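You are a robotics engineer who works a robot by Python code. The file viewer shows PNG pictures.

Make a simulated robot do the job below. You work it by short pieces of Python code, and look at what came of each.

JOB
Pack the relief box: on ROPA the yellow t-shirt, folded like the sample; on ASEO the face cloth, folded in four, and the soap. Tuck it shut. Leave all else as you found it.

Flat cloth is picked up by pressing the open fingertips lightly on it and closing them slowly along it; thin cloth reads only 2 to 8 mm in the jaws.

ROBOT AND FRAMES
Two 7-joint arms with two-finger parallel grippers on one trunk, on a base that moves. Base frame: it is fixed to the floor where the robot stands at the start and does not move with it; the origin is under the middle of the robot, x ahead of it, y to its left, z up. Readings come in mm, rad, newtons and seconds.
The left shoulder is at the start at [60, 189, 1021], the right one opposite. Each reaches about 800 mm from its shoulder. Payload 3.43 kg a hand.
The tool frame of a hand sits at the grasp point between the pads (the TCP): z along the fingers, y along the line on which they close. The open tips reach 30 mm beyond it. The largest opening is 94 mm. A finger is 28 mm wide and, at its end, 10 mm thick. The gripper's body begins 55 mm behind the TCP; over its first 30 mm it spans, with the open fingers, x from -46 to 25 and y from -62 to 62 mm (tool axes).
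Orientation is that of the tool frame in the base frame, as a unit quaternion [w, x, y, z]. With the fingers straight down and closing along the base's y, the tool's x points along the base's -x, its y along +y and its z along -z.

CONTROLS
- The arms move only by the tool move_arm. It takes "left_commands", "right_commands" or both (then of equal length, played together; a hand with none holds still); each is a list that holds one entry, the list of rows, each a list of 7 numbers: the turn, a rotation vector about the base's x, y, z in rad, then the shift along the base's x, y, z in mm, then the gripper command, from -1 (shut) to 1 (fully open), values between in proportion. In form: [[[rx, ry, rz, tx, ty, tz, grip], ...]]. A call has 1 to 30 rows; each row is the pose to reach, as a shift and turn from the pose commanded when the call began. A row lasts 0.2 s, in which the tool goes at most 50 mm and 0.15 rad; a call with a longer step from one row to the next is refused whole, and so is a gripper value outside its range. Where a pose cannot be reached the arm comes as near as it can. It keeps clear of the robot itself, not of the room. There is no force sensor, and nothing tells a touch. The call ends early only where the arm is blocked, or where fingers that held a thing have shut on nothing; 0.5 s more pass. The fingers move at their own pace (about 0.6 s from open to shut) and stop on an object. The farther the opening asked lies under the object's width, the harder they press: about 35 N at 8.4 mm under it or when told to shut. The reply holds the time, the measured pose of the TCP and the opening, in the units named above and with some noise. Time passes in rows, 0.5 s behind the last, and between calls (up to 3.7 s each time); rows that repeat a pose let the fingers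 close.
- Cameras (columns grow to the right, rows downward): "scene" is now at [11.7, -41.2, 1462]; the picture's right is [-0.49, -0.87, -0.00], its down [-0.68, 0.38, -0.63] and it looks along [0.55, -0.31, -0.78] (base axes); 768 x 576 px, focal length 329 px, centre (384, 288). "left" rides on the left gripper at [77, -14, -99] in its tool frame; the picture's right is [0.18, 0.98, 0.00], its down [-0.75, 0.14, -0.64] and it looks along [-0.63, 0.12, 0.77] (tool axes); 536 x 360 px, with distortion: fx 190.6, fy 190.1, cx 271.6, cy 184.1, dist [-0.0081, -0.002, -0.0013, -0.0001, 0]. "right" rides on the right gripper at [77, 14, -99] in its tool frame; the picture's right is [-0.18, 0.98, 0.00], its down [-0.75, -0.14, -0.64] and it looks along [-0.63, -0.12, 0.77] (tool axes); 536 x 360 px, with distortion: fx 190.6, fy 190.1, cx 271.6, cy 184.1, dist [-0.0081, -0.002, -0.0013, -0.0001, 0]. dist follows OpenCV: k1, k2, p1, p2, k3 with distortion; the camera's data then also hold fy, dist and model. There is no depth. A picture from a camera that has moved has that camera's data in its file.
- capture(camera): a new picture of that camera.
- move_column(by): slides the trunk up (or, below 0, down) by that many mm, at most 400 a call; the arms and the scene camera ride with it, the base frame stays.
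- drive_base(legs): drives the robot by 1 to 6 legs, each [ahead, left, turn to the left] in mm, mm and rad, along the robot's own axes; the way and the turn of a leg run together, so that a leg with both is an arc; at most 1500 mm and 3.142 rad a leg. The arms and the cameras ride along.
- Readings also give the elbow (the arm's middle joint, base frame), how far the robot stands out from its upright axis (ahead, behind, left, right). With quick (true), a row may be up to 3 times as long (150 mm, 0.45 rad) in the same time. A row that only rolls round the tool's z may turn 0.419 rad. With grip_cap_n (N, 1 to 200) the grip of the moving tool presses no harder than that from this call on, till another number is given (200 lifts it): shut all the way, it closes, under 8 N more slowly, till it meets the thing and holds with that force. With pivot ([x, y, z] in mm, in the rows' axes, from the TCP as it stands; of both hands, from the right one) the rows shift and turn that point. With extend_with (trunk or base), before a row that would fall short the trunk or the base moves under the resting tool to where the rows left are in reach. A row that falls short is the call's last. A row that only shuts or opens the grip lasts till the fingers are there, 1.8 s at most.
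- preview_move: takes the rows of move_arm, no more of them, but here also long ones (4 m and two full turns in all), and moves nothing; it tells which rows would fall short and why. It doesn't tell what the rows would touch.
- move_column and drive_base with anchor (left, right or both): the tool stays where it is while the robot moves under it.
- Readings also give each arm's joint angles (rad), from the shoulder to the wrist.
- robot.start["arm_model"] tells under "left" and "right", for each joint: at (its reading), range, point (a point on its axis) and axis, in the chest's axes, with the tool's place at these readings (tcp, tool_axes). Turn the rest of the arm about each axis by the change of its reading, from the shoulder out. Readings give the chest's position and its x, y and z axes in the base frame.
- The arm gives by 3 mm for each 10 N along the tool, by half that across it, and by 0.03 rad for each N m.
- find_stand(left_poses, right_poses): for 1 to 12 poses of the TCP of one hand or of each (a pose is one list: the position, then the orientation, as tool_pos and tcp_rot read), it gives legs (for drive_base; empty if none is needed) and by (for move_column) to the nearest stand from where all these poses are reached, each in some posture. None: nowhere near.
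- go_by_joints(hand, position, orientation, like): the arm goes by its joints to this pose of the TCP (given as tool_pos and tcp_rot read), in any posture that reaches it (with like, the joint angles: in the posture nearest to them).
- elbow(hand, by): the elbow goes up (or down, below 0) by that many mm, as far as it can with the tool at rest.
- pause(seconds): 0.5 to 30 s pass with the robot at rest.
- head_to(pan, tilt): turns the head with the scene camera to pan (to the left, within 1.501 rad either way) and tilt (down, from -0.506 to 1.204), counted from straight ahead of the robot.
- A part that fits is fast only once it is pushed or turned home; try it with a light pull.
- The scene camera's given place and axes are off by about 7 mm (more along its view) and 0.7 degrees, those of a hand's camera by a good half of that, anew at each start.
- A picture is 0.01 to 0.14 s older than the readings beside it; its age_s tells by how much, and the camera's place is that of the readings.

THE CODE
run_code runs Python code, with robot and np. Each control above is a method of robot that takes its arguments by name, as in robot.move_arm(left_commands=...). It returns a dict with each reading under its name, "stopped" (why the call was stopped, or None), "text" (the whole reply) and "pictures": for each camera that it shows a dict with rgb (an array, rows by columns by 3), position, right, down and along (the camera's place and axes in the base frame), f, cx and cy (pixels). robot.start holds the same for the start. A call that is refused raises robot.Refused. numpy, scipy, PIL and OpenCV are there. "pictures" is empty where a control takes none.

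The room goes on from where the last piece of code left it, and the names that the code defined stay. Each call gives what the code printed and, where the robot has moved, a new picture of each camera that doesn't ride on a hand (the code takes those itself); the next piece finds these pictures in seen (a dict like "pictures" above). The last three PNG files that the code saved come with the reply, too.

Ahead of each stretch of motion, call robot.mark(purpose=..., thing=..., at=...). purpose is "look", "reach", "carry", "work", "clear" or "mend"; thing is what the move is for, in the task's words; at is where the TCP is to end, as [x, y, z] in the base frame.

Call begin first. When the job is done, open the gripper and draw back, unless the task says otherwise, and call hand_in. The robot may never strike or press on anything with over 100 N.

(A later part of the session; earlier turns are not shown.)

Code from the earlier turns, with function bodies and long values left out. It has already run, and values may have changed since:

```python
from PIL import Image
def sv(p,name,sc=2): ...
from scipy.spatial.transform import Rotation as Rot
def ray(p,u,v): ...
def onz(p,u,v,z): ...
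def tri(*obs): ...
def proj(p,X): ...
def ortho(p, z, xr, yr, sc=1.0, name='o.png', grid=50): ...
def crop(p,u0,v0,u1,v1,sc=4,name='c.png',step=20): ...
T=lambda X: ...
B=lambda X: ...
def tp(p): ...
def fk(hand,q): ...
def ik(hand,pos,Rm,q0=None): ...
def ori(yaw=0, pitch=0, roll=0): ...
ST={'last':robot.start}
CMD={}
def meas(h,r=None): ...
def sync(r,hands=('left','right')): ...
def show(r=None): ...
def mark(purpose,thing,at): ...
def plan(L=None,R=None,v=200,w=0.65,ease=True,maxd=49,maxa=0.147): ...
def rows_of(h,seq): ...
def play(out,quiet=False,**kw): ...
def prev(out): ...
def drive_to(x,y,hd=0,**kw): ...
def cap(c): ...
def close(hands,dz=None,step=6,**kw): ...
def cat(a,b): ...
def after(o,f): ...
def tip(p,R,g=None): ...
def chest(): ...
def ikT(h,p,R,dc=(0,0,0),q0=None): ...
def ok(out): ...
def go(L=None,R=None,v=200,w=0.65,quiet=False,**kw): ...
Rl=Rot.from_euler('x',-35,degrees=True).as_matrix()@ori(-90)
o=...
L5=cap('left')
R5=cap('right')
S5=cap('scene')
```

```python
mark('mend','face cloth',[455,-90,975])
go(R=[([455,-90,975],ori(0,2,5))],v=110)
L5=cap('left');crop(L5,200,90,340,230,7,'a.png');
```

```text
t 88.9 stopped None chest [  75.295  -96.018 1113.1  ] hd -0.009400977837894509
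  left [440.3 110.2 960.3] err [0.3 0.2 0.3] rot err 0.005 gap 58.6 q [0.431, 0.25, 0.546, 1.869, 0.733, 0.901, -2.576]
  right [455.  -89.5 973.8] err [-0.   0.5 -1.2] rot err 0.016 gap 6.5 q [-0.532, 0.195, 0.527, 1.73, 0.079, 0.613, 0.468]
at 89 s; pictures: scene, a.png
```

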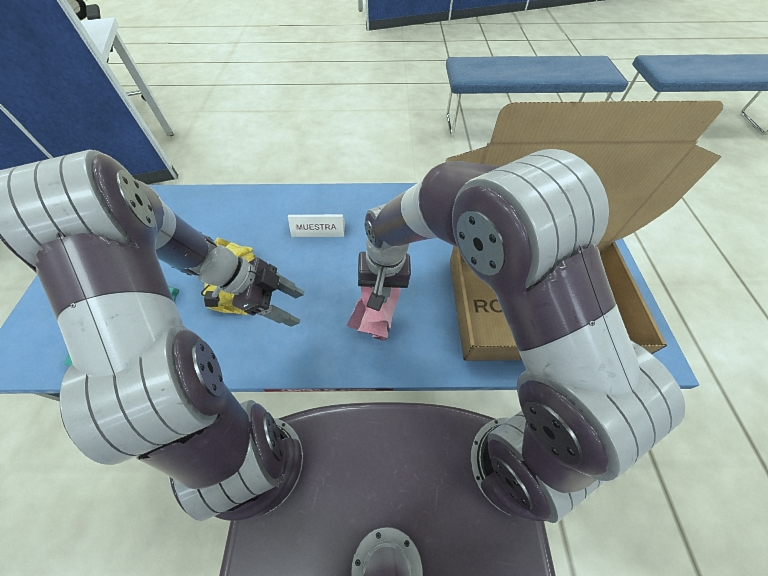

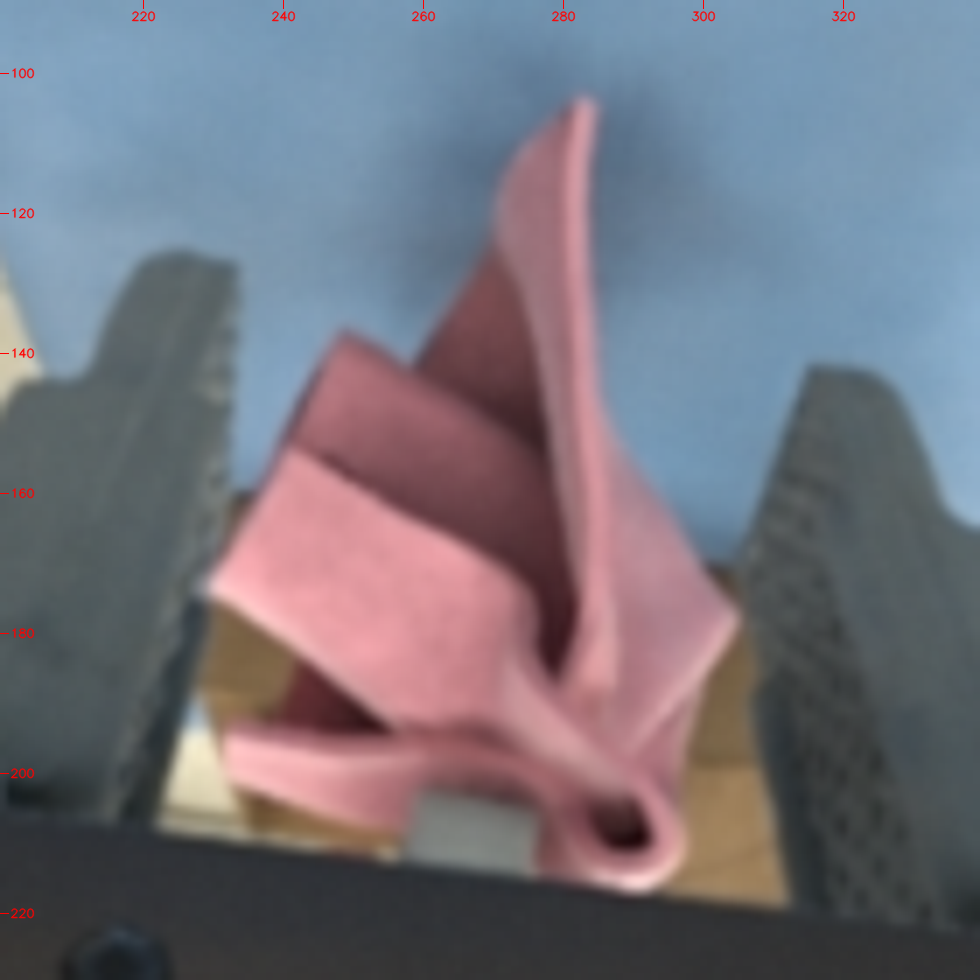

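```python
S5=cap('scene');R5=cap('right');crop(S5,330,270,420,350,10,'a.png',10);crop(R5,200,20,380,220,5,'b.png')
print(tri((L5,283,103.5),(S5,347.5,325)))
```

```text
(array([457.609,  -9.968, 807.269]), [1.4, 1.4])
at 90 s; pictures: a.png, b.png
```

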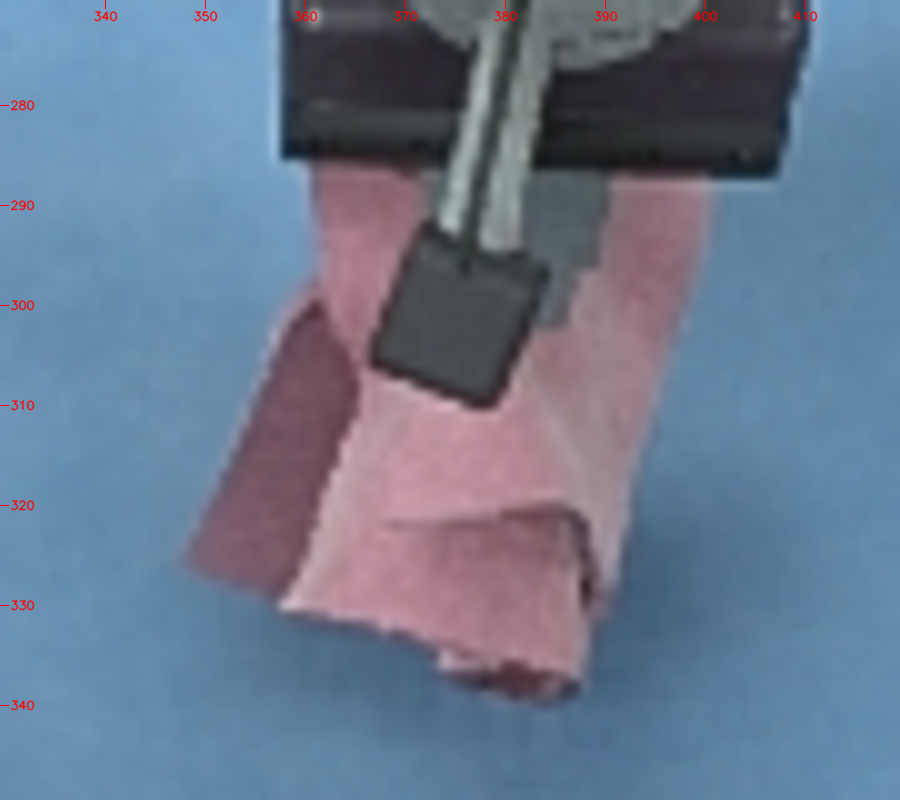

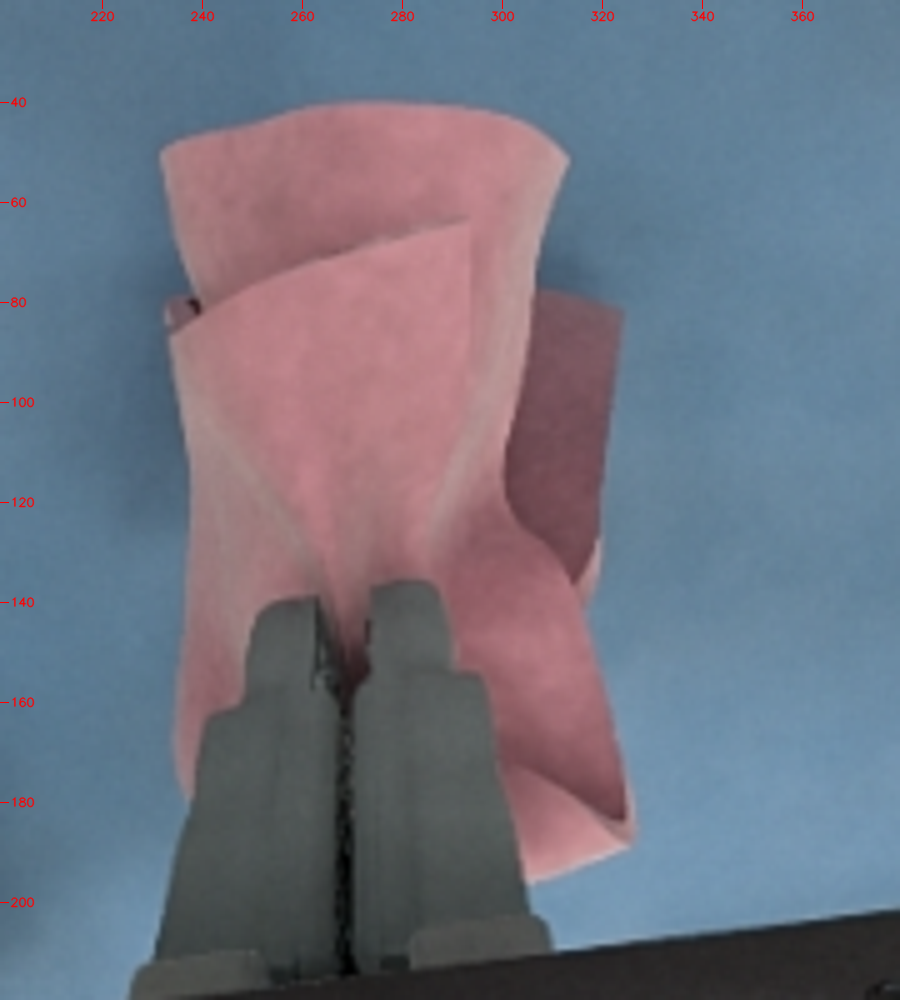

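```python
print(tri((L5,283,103.5),(S5,347.5,325.5),(R5,324,81)))
Rl=CMD['left'][1]
k=tip([458,-2,905],Rl,40)
mark('mend','face cloth',k[0])
go(L=[k],R=[([455,-90,1025],)],v=100)
L5=cap('left');S5=cap('scene');R5=cap('right');crop(L5,180,50,360,230,5,'a.png');crop(S5,300,250,420,350,8,'b.png',10);
```

```text
(array([455.87 ,  -8.942, 807.851]), [2.9, 1.5, 2.1])
t 92.2 stopped None chest [  75.35   -96.235 1113.1  ] hd -0.009400977837894509
  left [457.9  15.4 929.8] err [-0.1  0.2  0.2] rot err 0.005 gap 41.3 q [0.136, 0.278, 0.634, 1.847, 0.986, 0.75, -2.557]
  right [ 455.2  -90.3 1024.2] err [ 0.2 -0.3 -0.8] rot err 0.016 gap 6.5 q [-0.531, 0.126, 0.456, 1.723, 0.065, 0.761, 0.482]
at 92 s; pictures: scene, a.png, b.png
```

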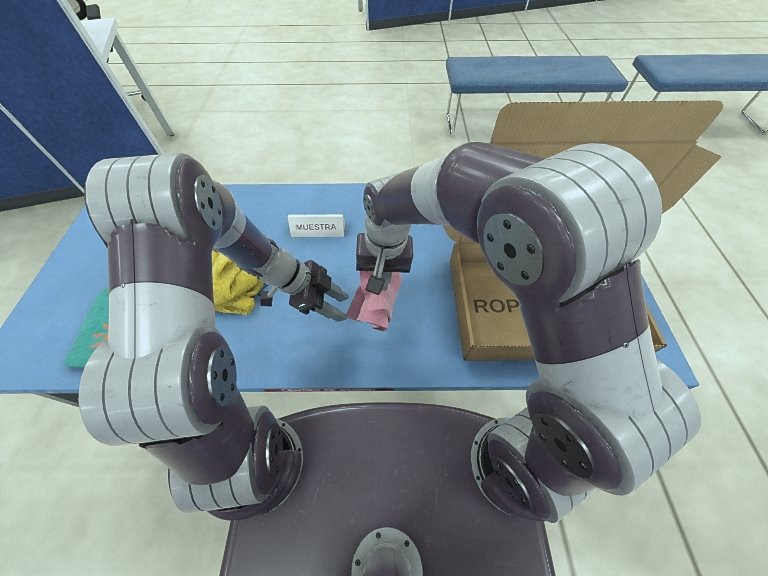

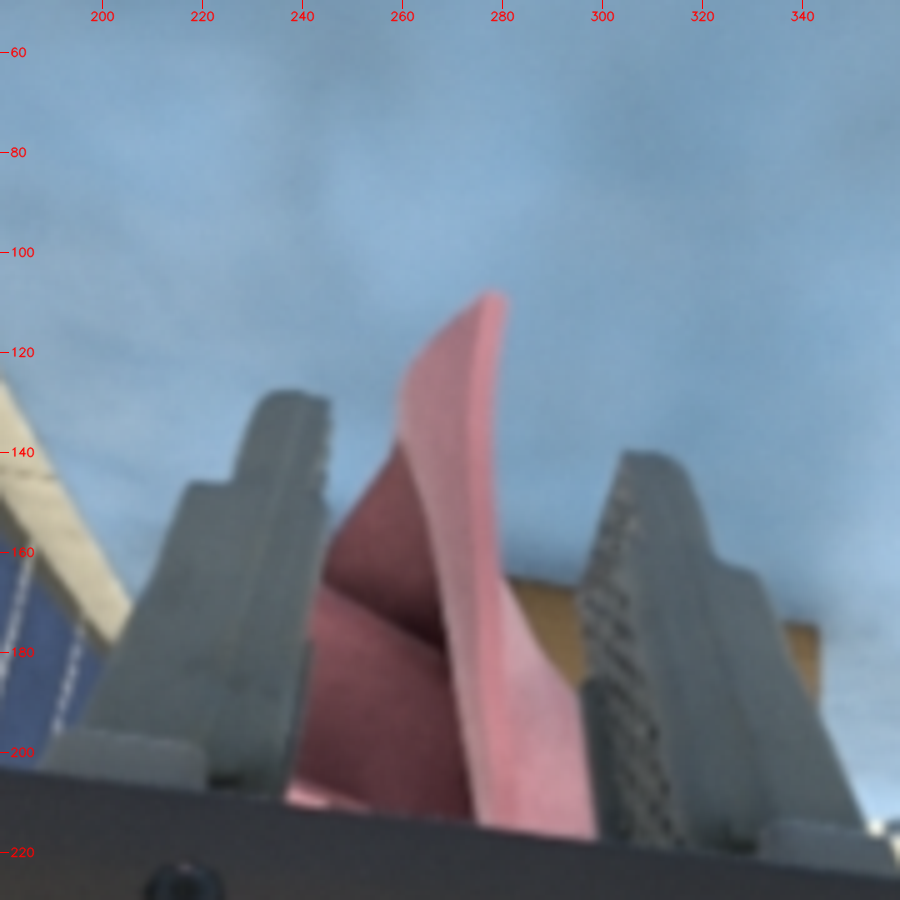

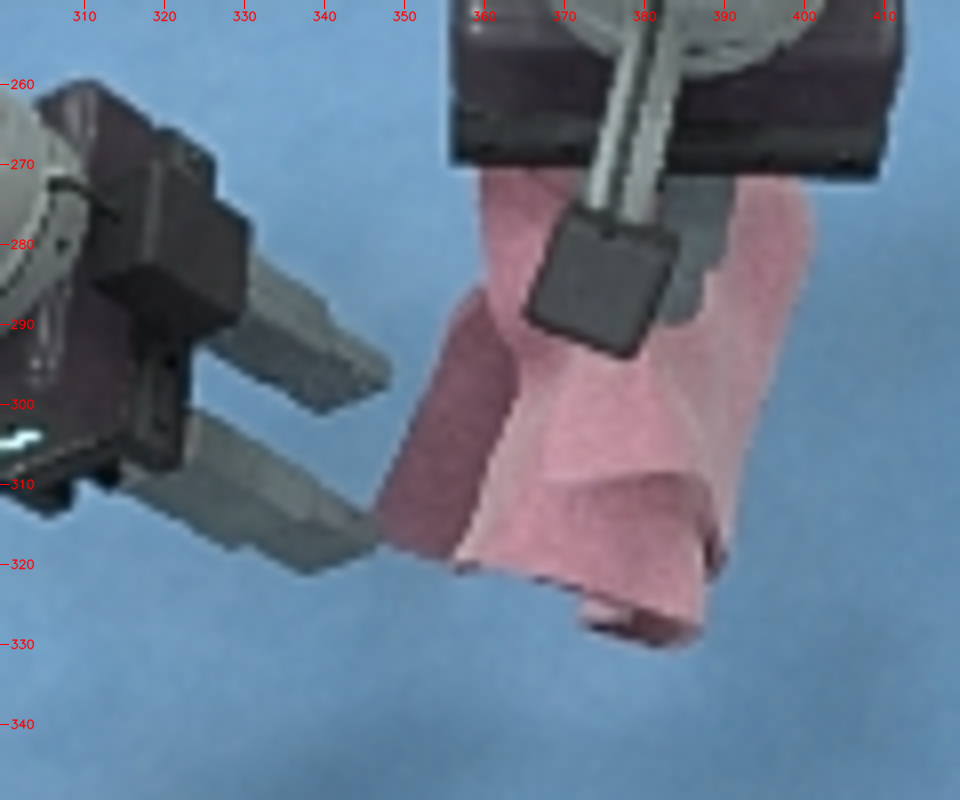

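```python
k=tip([457,-34,869],Rl,34)
mark('mend','face cloth',k[0])
go(L=[k],v=70,quiet=True)
play({'left':[(k[0],k[1],0)]})
L5=cap('left');crop(L5,180,50,360,230,4,'a.png');
```

```text
t 94.7 stopped None chest [  75.405  -96.452 1113.1  ] hd -0.009400977837894509
  left [457.5 -16.3 893.8] err [0.5 0.5 0.2] rot err 0.005 gap 7.0 q [0.04, 0.333, 0.728, 1.782, 1.152, 0.681, -2.658]
  right [ 455.3  -90.4 1024. ] err [ 0.3 -0.4 -1. ] rot err 0.014 gap 6.5 q [-0.531, 0.126, 0.456, 1.723, 0.065, 0.759, 0.482]
at 95 s; pictures: scene, a.png
```

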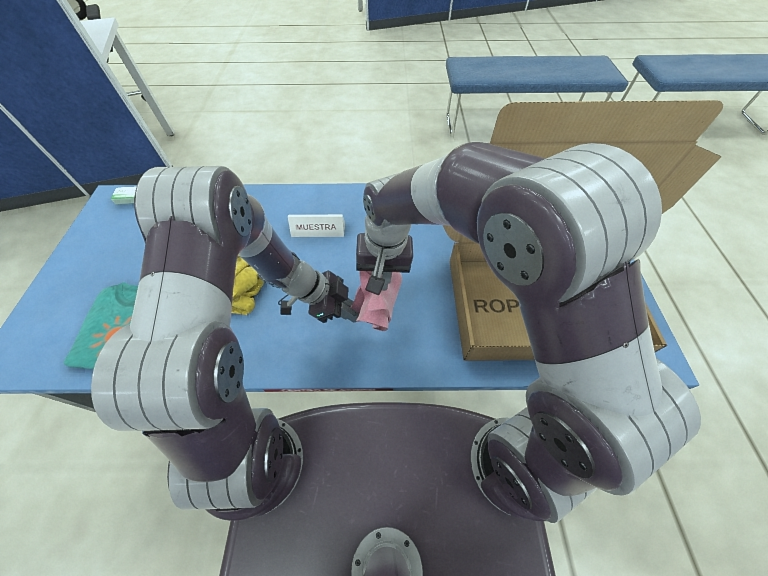

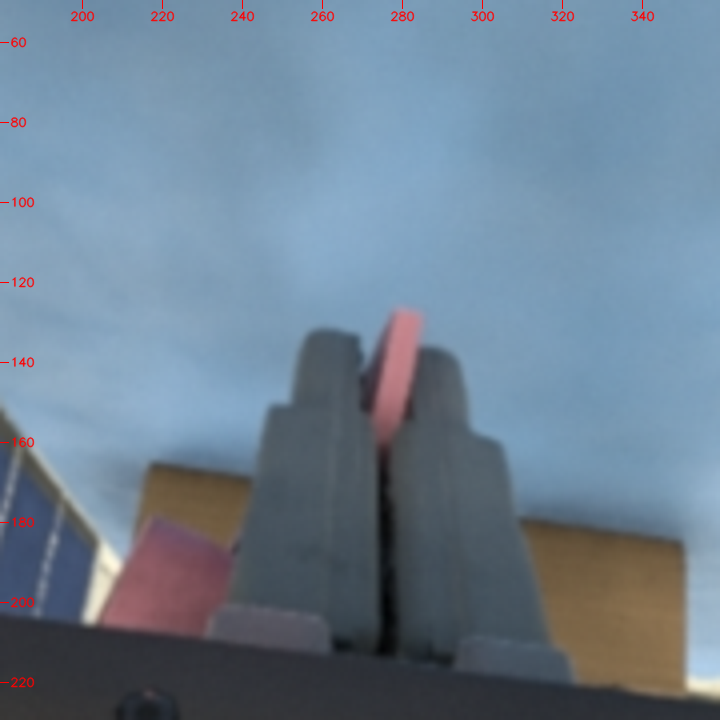

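```python
mark('mend','face cloth',[450,-10,1210])
Rl2=Rot.from_euler('x',-15,degrees=True).as_matrix()@ori(-90,8)
go(L=[([455,25,935],),([452,35,965],),([452,25,1010],),([450,-10,1060],Rl2)],R=[([455,-110,1010],None,0),([455,-118,1005],None,30),([450,-170,1000],None,50),([430,-230,985],ori(0,5,15),50)],v=[110,70,130,130])
r=robot.move_column(by=150);sync(r);show(r)
L5=cap('left');S5=cap('scene');R5=cap('right');sv(L5,'a.png');sv(R5,'b.png');crop(S5,280,200,460,380,5,'c.png',10);
```

```text
t 97.7 stopped None chest [  74.627  -97.203 1113.1  ] hd -0.009400977837894509
  left [ 450.   -10.1 1060.2] err [-0.  -0.1  0.2] rot err 0.005 gap 7.0 q [-0.157, -0.072, 0.356, 2.03, 0.382, 0.675, -1.667]
  right [ 429.9 -230.5  984. ] err [-0.1 -0.5 -1. ] rot err 0.019 gap 49.7 q [-0.031, -0.103, 0.663, 1.988, 0.483, 0.541, -0.375]
t 100.0 stopped None chest [  74.963  -97.072 1263.1  ] hd -0.009400977837894509
  left [ 450.8   -9.9 1209.7] err [0. 0. 0.] rot err 0.000 gap 7.0 q [-0.157, -0.044, 0.309, 2.058, 0.386, 0.668, -1.674]
  right [ 429.7 -230.7 1133.4] err [0. 0. 0.] rot err 0.000 gap 49.7 q [-0.033, -0.077, 0.621, 2.018, 0.496, 0.529, -0.387]
at 100 s; pictures: scene, a.png, b.png, c.png
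```

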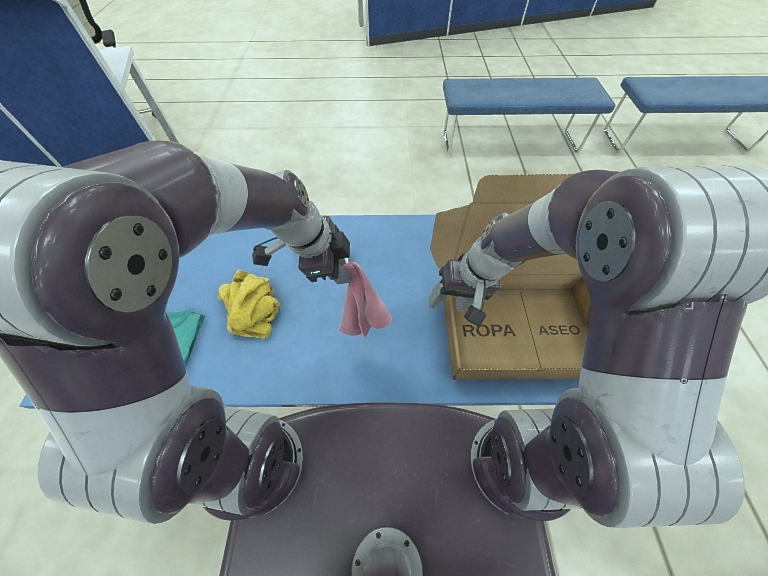

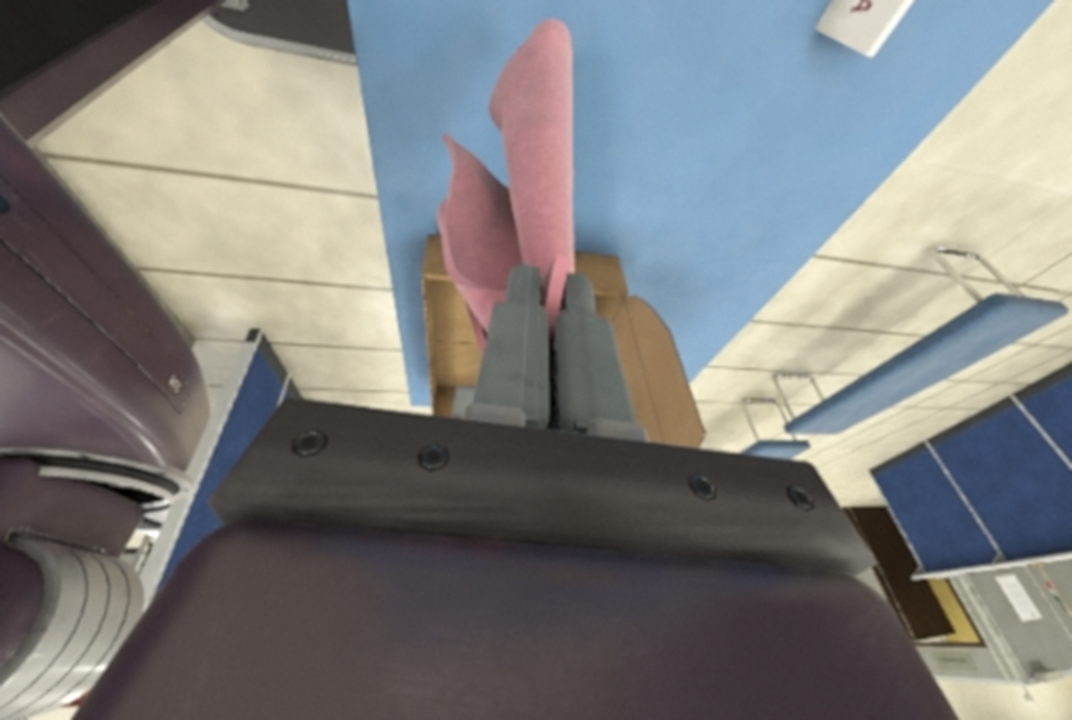

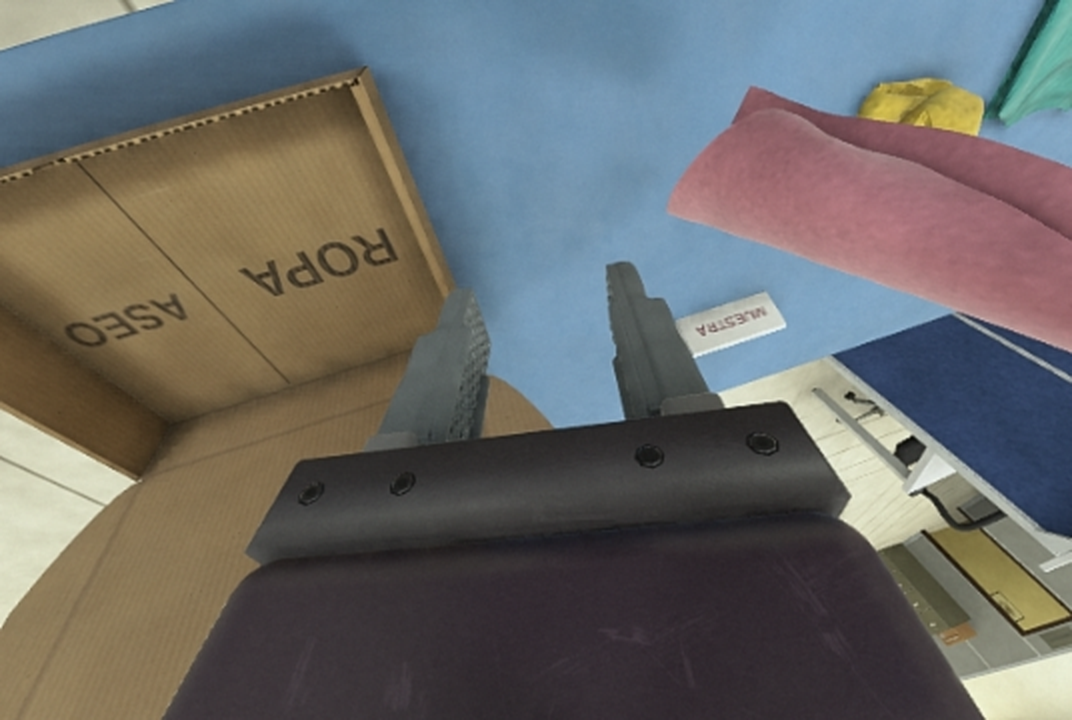

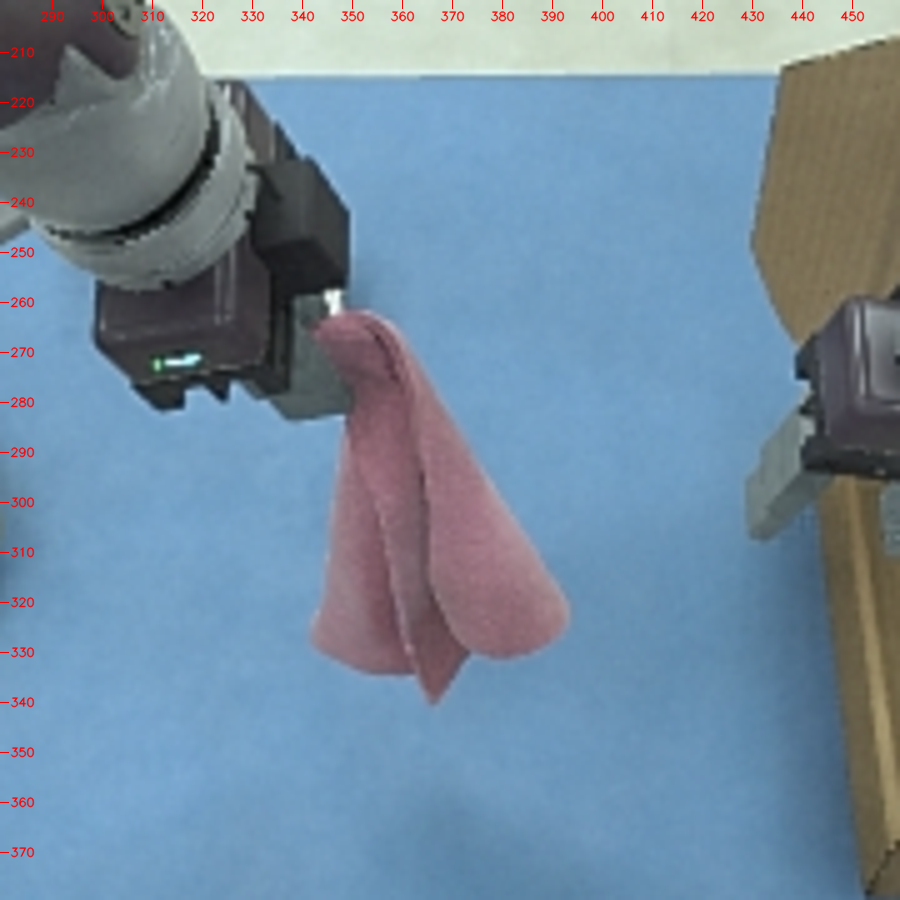

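```python
print(tri((L5,223,67),(S5,366,340.5),(R5,376,44)))
print('lobe R',tri((S5,393,322),(R5,334,105)))
print('low',tri((L5,277,10),(S5,342,327)))
crop(L5,190,0,320,180,6,'a.png',10);crop(R5,320,20,536,190,5,'b.png',10);
```

```text
(array([407.229, -56.537, 983.021]), [1.3, 4.8, 5.5])
lobe R (array([ 448.315, -122.538, 1008.915]), [10.3, 10.3])
low (array([478.563,   7.645, 905.86 ]), [3.6, 3.6])
at 100 s; pictures: a.png, b.png
```

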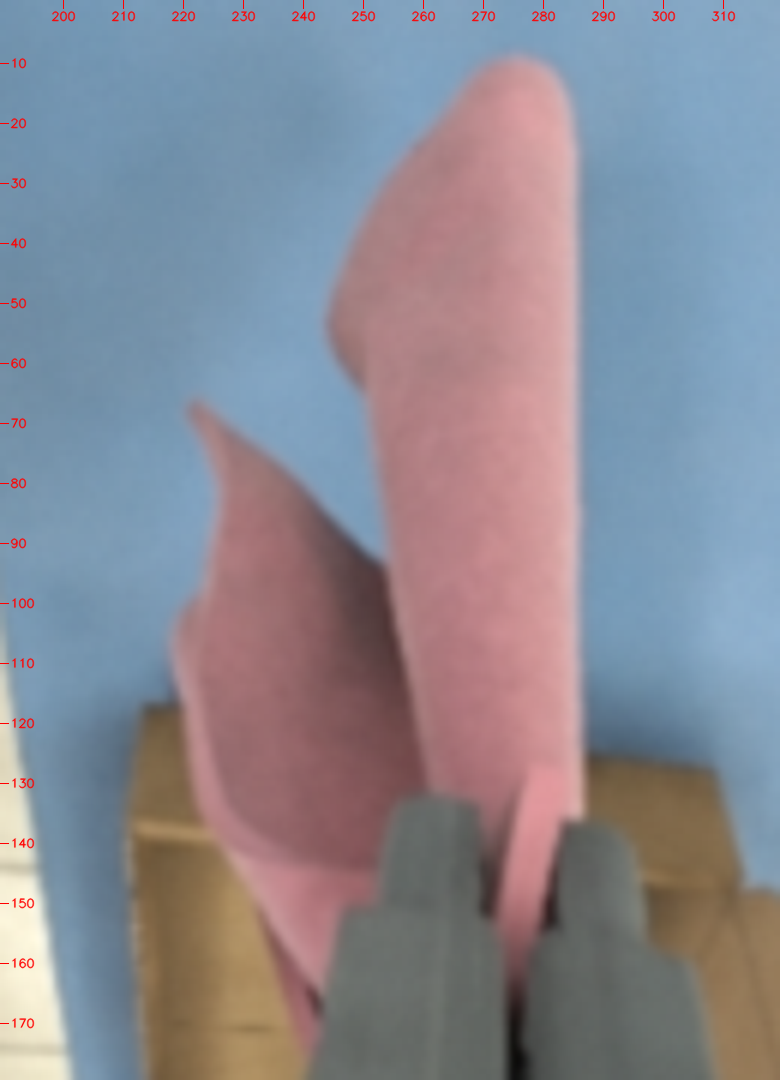

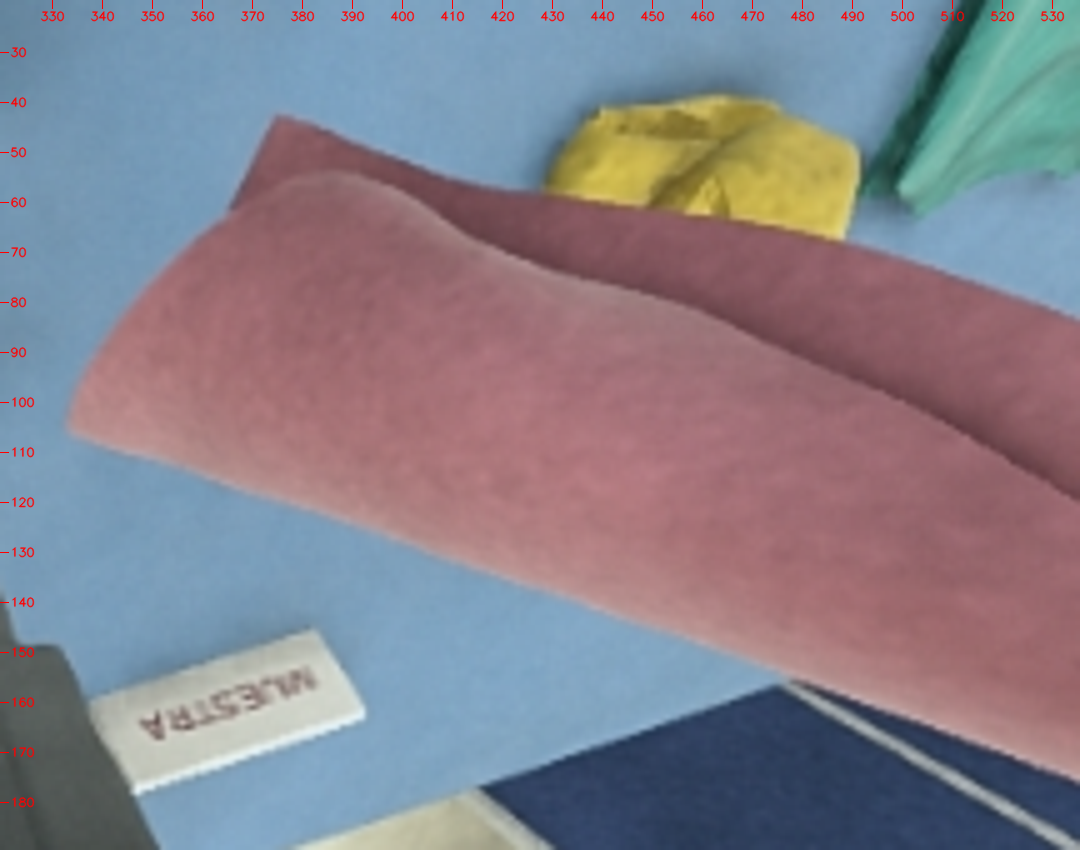

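```python
c=tri((L5,223,67),(S5,366,340.5),(R5,376,44))[0]
for z in (983,970,955): print(z,onz(S5,373,331,z)-onz(S5,366,340.5,983),onz(L5,245,87,z)-onz(L5,223,67,983),onz(R5,366,61,z)-onz(R5,376,44,983))
pl,Rl,_=CMD['left'];tl=pl+30*Rl[:,2];print(tl)
Rz=Rot.from_euler('z',40,degrees=True).as_matrix()
tl2=np.array([580,-40,1200]);c2=tl2+Rz@(c-tl);print(c2)
kL=tip(tl2,Rz@Rl);kR=tip(c2+[-25,0,25],ori(0,60),40)
o=plan([kL],[kR],v=130);prev(o)
print(ikT('right',kR[0],kR[1]))
```

```text
983 [ 24.159 -16.168   0.   ] [ 34.473 -24.614   0.   ] [ 15.781 -10.612   0.   ]
970 [ 30.311 -15.758 -13.   ] [ 35.283 -31.838 -13.   ] [ 20.261  -1.195 -13.   ]
955 [ 37.41  -15.284 -28.   ] [ 36.217 -40.173 -28.   ] [ 25.43   9.67 -28.  ]
[ 454.93   -17.764 1181.033]
[ 568.382 -100.364 1001.988]
8 rows: every row is in reach
(array([-0.739,  0.327,  1.056,  1.647,  0.777, -0.966, -0.089]), np.float64(1.6359247156427828e-05), np.float64(7.896564759709859e-08))
at 104 s; pictures: scene
```

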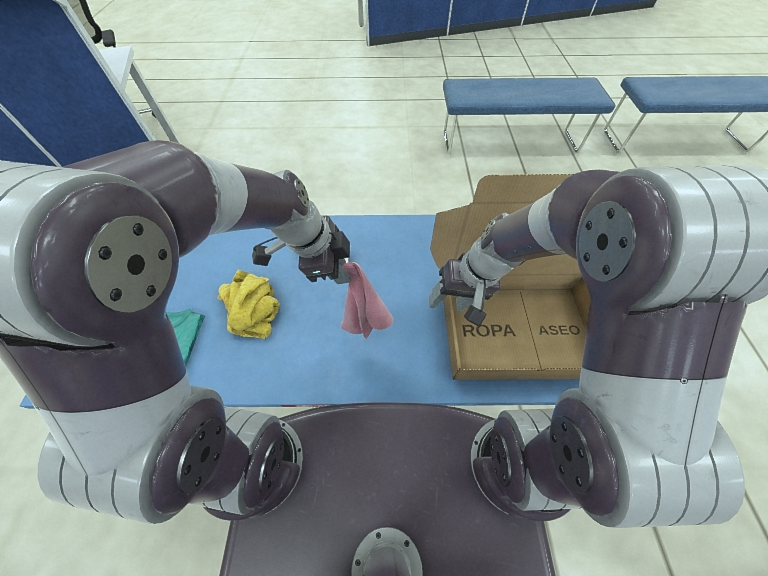

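```python
Rz2=Rot.from_euler('z',20,degrees=True).as_matrix()
o=plan([tip([530,-28,1192],Rz2@Rl),kL],[([430,-170,1070],ori(0,35,8),45),tip(c2+[-35,0,30],ori(0,55),40)],v=130)
mark('mend','face cloth',o['right'][-1][0])
play(ok(o))
r=robot.pause(seconds=1.0);ST['last']=r
S5=cap('scene');R5=cap('right');L5=cap('left');sv(R5,'a.png');sv(L5,'b.png');crop(S5,300,190,460,350,6,'c.png',10);
```

```text
Traceback (most recent call last):
  File "code49", line 4, in <module>
    play(ok(o))
         ~~^^^
  File "code25", line 7, in ok
    if 'every row is in reach' not in r['text']: raise RuntimeError('preview (%d rows): '%N+r['text'])
                                                 ^^^^^^^^^^^^^^^^^^^^^^^^^^^^^^^^^^^^^^^^^^^^^^^^^^^^^
RuntimeError: preview (9 rows): right hand would fall short: row 4, 5, 6, 7, 8, 9 (row 4: joint 2 at its end (1 is at the shoulder); short by 19.0 mm and 0.122 rad; another posture of the arm reaches the last pose; with extend_with the robot looks for a place from which the rows are in reach)
at 104 s; pictures: scene
```

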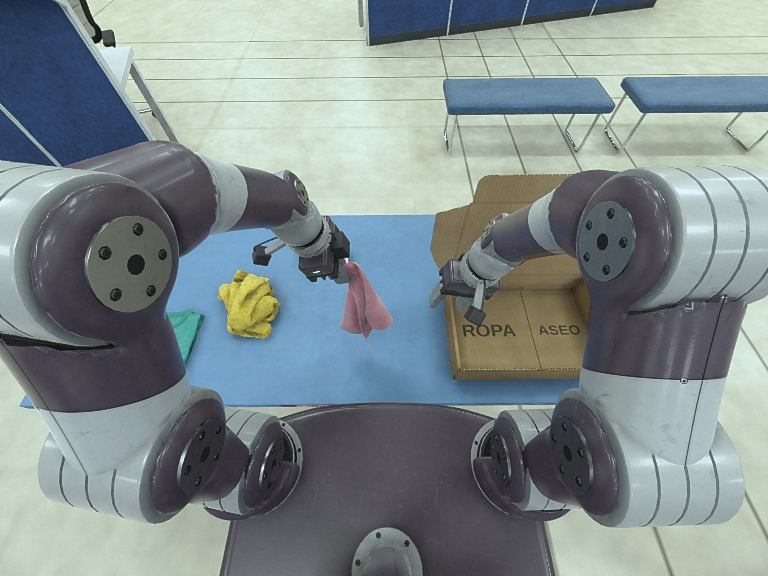

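```python
o=plan([kL],[tip(c2+[-35,0,30],ori(0,57),40)],v=120)
mark('mend','face cloth',o['right'][-1][0])
play(ok(o))
r=robot.pause(seconds=1.0);ST['last']=r
S5=cap('scene');R5=cap('right');L5=cap('left');sv(R5,'a.png');sv(L5,'b.png');crop(S5,300,190,460,350,6,'c.png',10);
```

```text
t 106.7 stopped None chest [  75.363  -96.647 1263.4  ] hd -0.009400977837894509
  left [ 571.9  -35.9 1228.8] err [0.  0.8 0.1] rot err 0.007 gap 7.0 q [-0.264, 0.279, 0.185, 1.679, 0.042, 0.698, -0.609]
  right [ 507.8  -99.5 1048.7] err [-0.5  0.9  0.4] rot err 0.009 gap 40.8 q [-0.752, 0.117, 1.264, 1.539, 0.859, -0.84, -0.19]
at 108 s; pictures: scene, a.png, b.png, c.png
```

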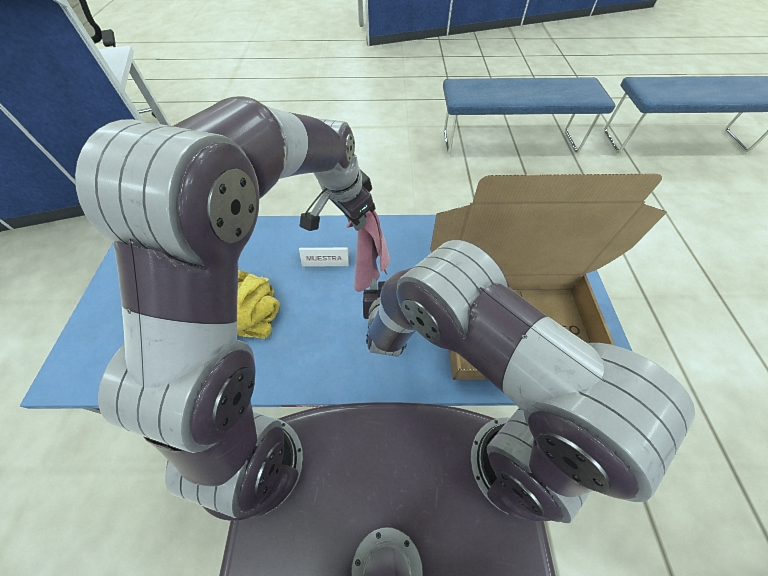

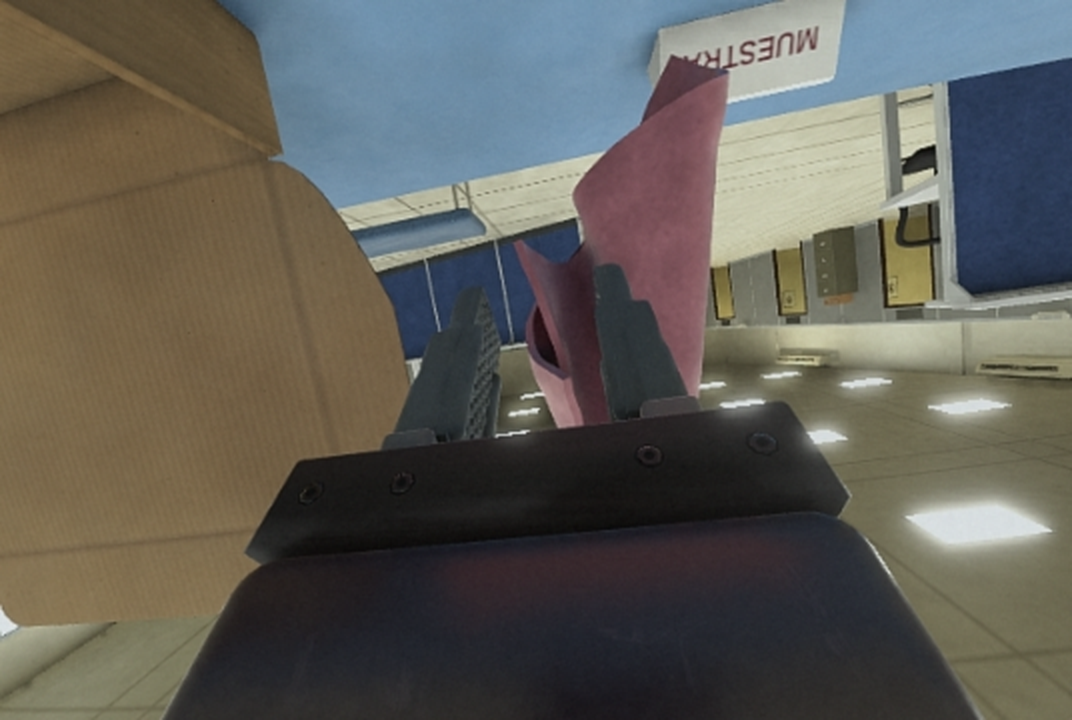

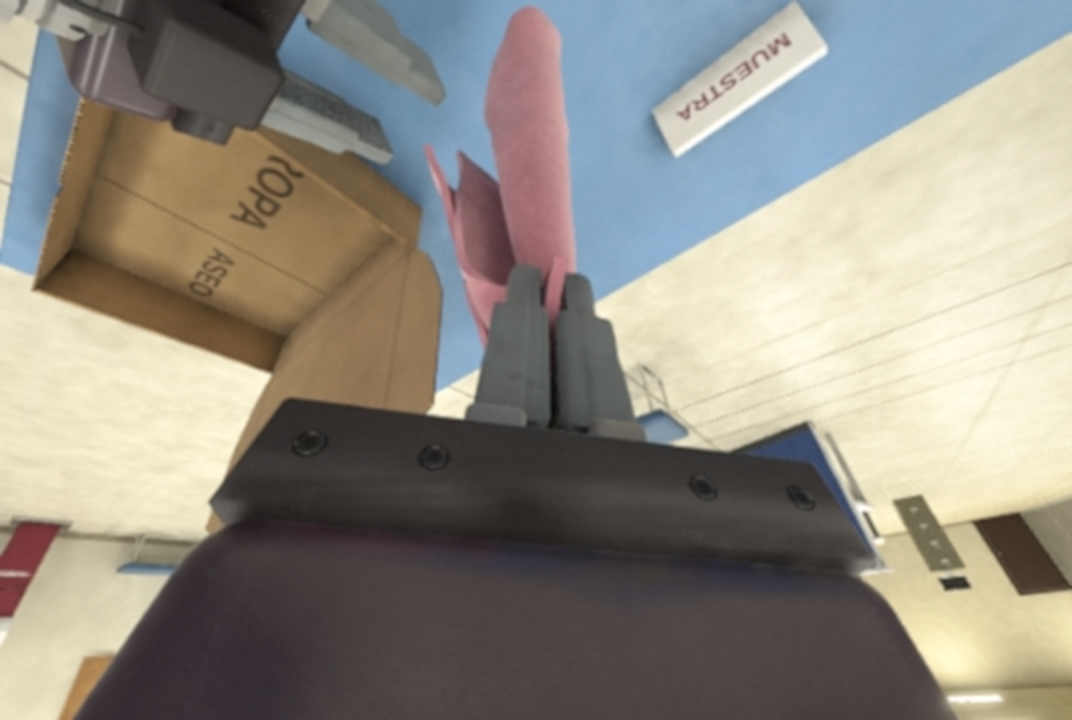

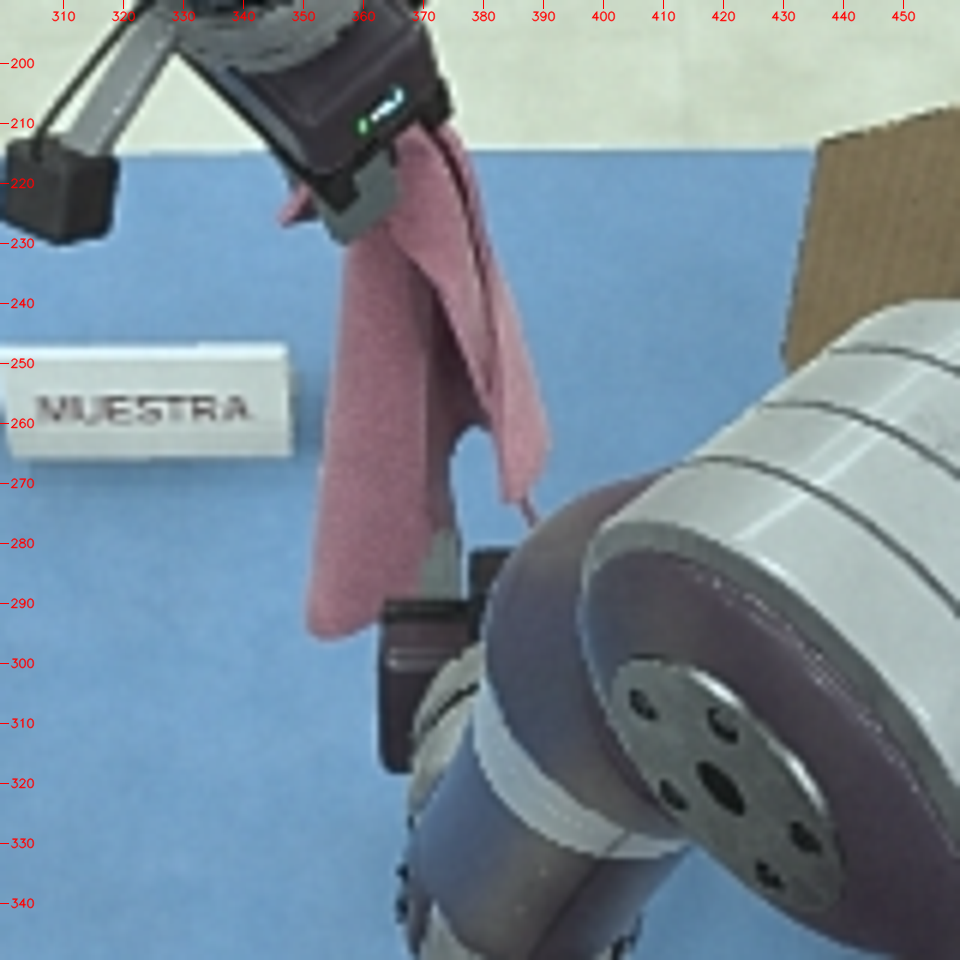

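```python
R6=cap('right');L6=cap('left')
a=crop(R6,230,90,330,220,7,None,10);b=crop(L6,180,40,280,170,7,None,10);Image.fromarray(np.hstack([a,b])).save('a.png')
print(tri((R5,258,121),(L5,213,73)),tri((R5,279,131),(L5,230,76)))
```

```text
(array([ 564.751, -114.123, 1000.276]), [3.1, 3.1]) (array([ 580.909,  -95.82 , 1009.781]), [1.9, 1.9])
at 112 s; pictures: a.png
```

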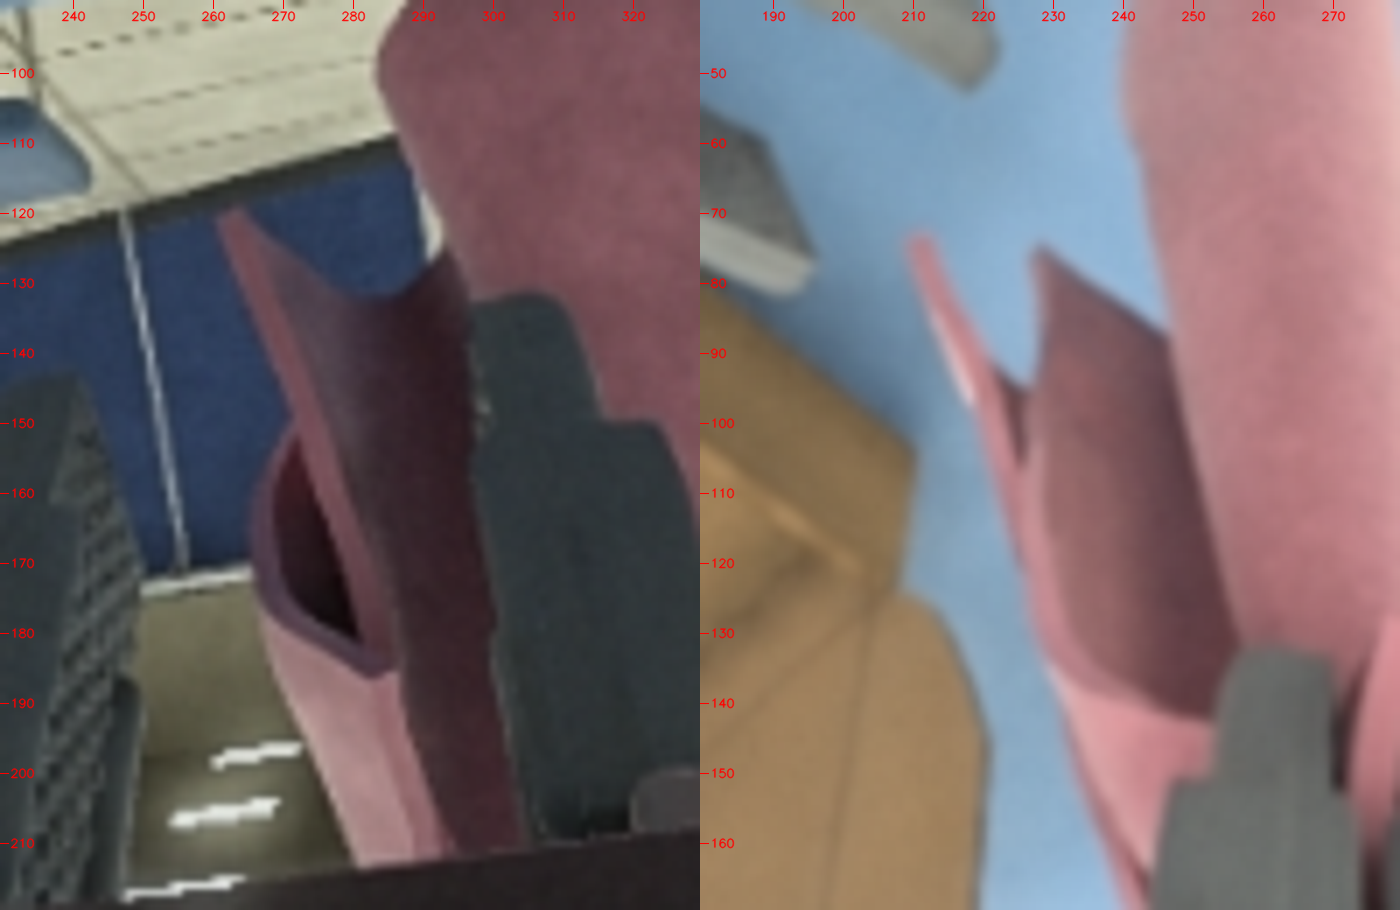

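```python
print(tri((R6,262,119.5),(L6,211,73)))
print(tri((R5,284,186),(S5,383.5,273.5)),tri((R6,285,186),(L6,228,75)),tri((R6,285,186),(L6,232,138)))
print(tri((R5,258,121),(S5,389,277)))
```

```text
(array([ 562.108, -112.554, 1001.594]), [6.0, 6.0])
(array([ 540.024,  -98.081, 1059.894]), [2.5, 2.5]) (array([ 562.73 ,  -87.891, 1060.086]), [8.6, 8.6]) (array([ 618.924, -114.253, 1080.401]), [18.1, 18.1])
(array([ 573.332, -113.748,  997.014]), [1.3, 1.3])
at 112 s; pictures: none, as the robot has not moved
```

```python
k=tip([592,-107,1010],ori(0,72),32)
mark('mend','face cloth',k[0])
o=plan(R=[tip([550,-108,1020],ori(0,70),36),k],v=70)
o['right'].append((k[0],k[1],0))
play(ok(o))
R6=cap('right');L6=cap('left')
a=crop(R6,220,80,330,220,6,None,10);b=crop(L6,160,30,280,170,6,None,10);Image.fromarray(np.hstack([a,b])).save('a.png')
```

```text
t 114.0 stopped None chest [  75.817  -96.439 1263.4  ] hd -0.009400977837894509
  left [ 571.4  -36.5 1228.7] err [-0.4  0.1  0. ] rot err 0.005 gap 7.0 q [-0.265, 0.278, 0.185, 1.681, 0.042, 0.696, -0.609]
  right [ 564.  -105.7 1018.9] err [ 0.6  1.3 -0.4] rot err 0.003 gap 2.9 q [-0.661, 0.431, 1.33, 1.208, 0.695, -1.122, -0.112]
at 114 s; pictures: scene, a.png
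```

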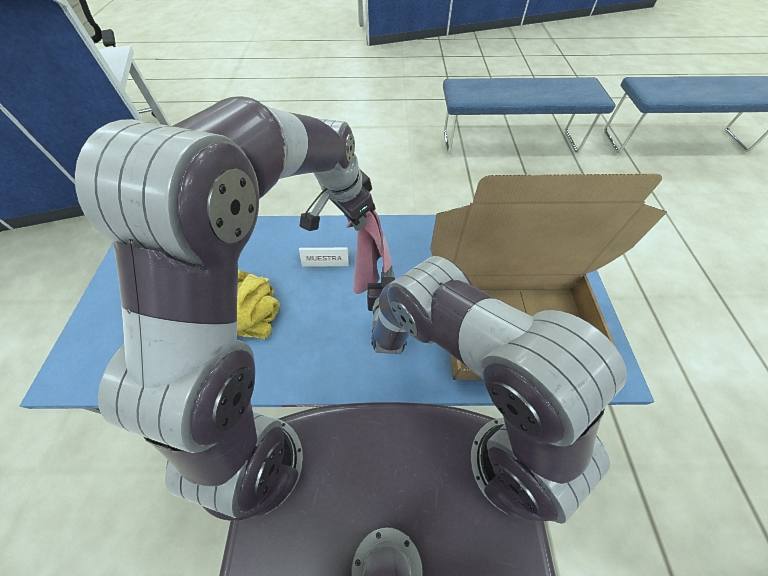

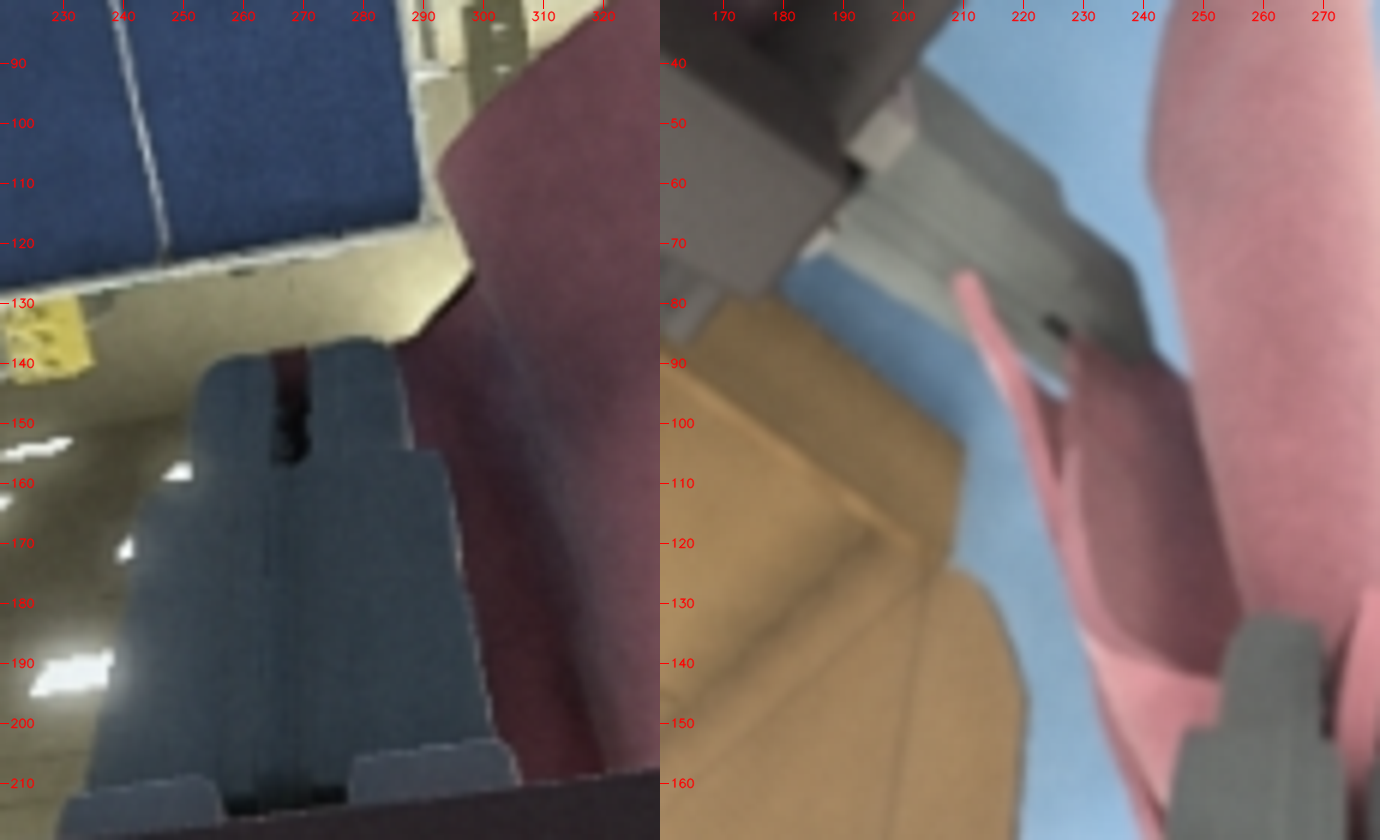

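```python
RlF=Rot.from_euler('x',-25,degrees=True).as_matrix()@ori(-90,15)
L=[tip([565,-10,1165],Rot.from_euler('z',20,degrees=True).as_matrix()@Rl),tip([545,5,1115],RlF)]
R=[tip([570,-160,1050],ori(45,45)),tip([545,-205,1115],ori(90,20))]
o=plan(L,R,v=110);prev(o)
```

```text
14 rows: right hand would fall short: row 12, 13, 14 (row 12: the arm can't take that pose from this posture; short by 5.0 mm and 0.052 rad; another posture of the arm reaches the last pose; with extend_with the robot looks for a place from which the rows are in reach)
at 116 s; pictures: scene
```

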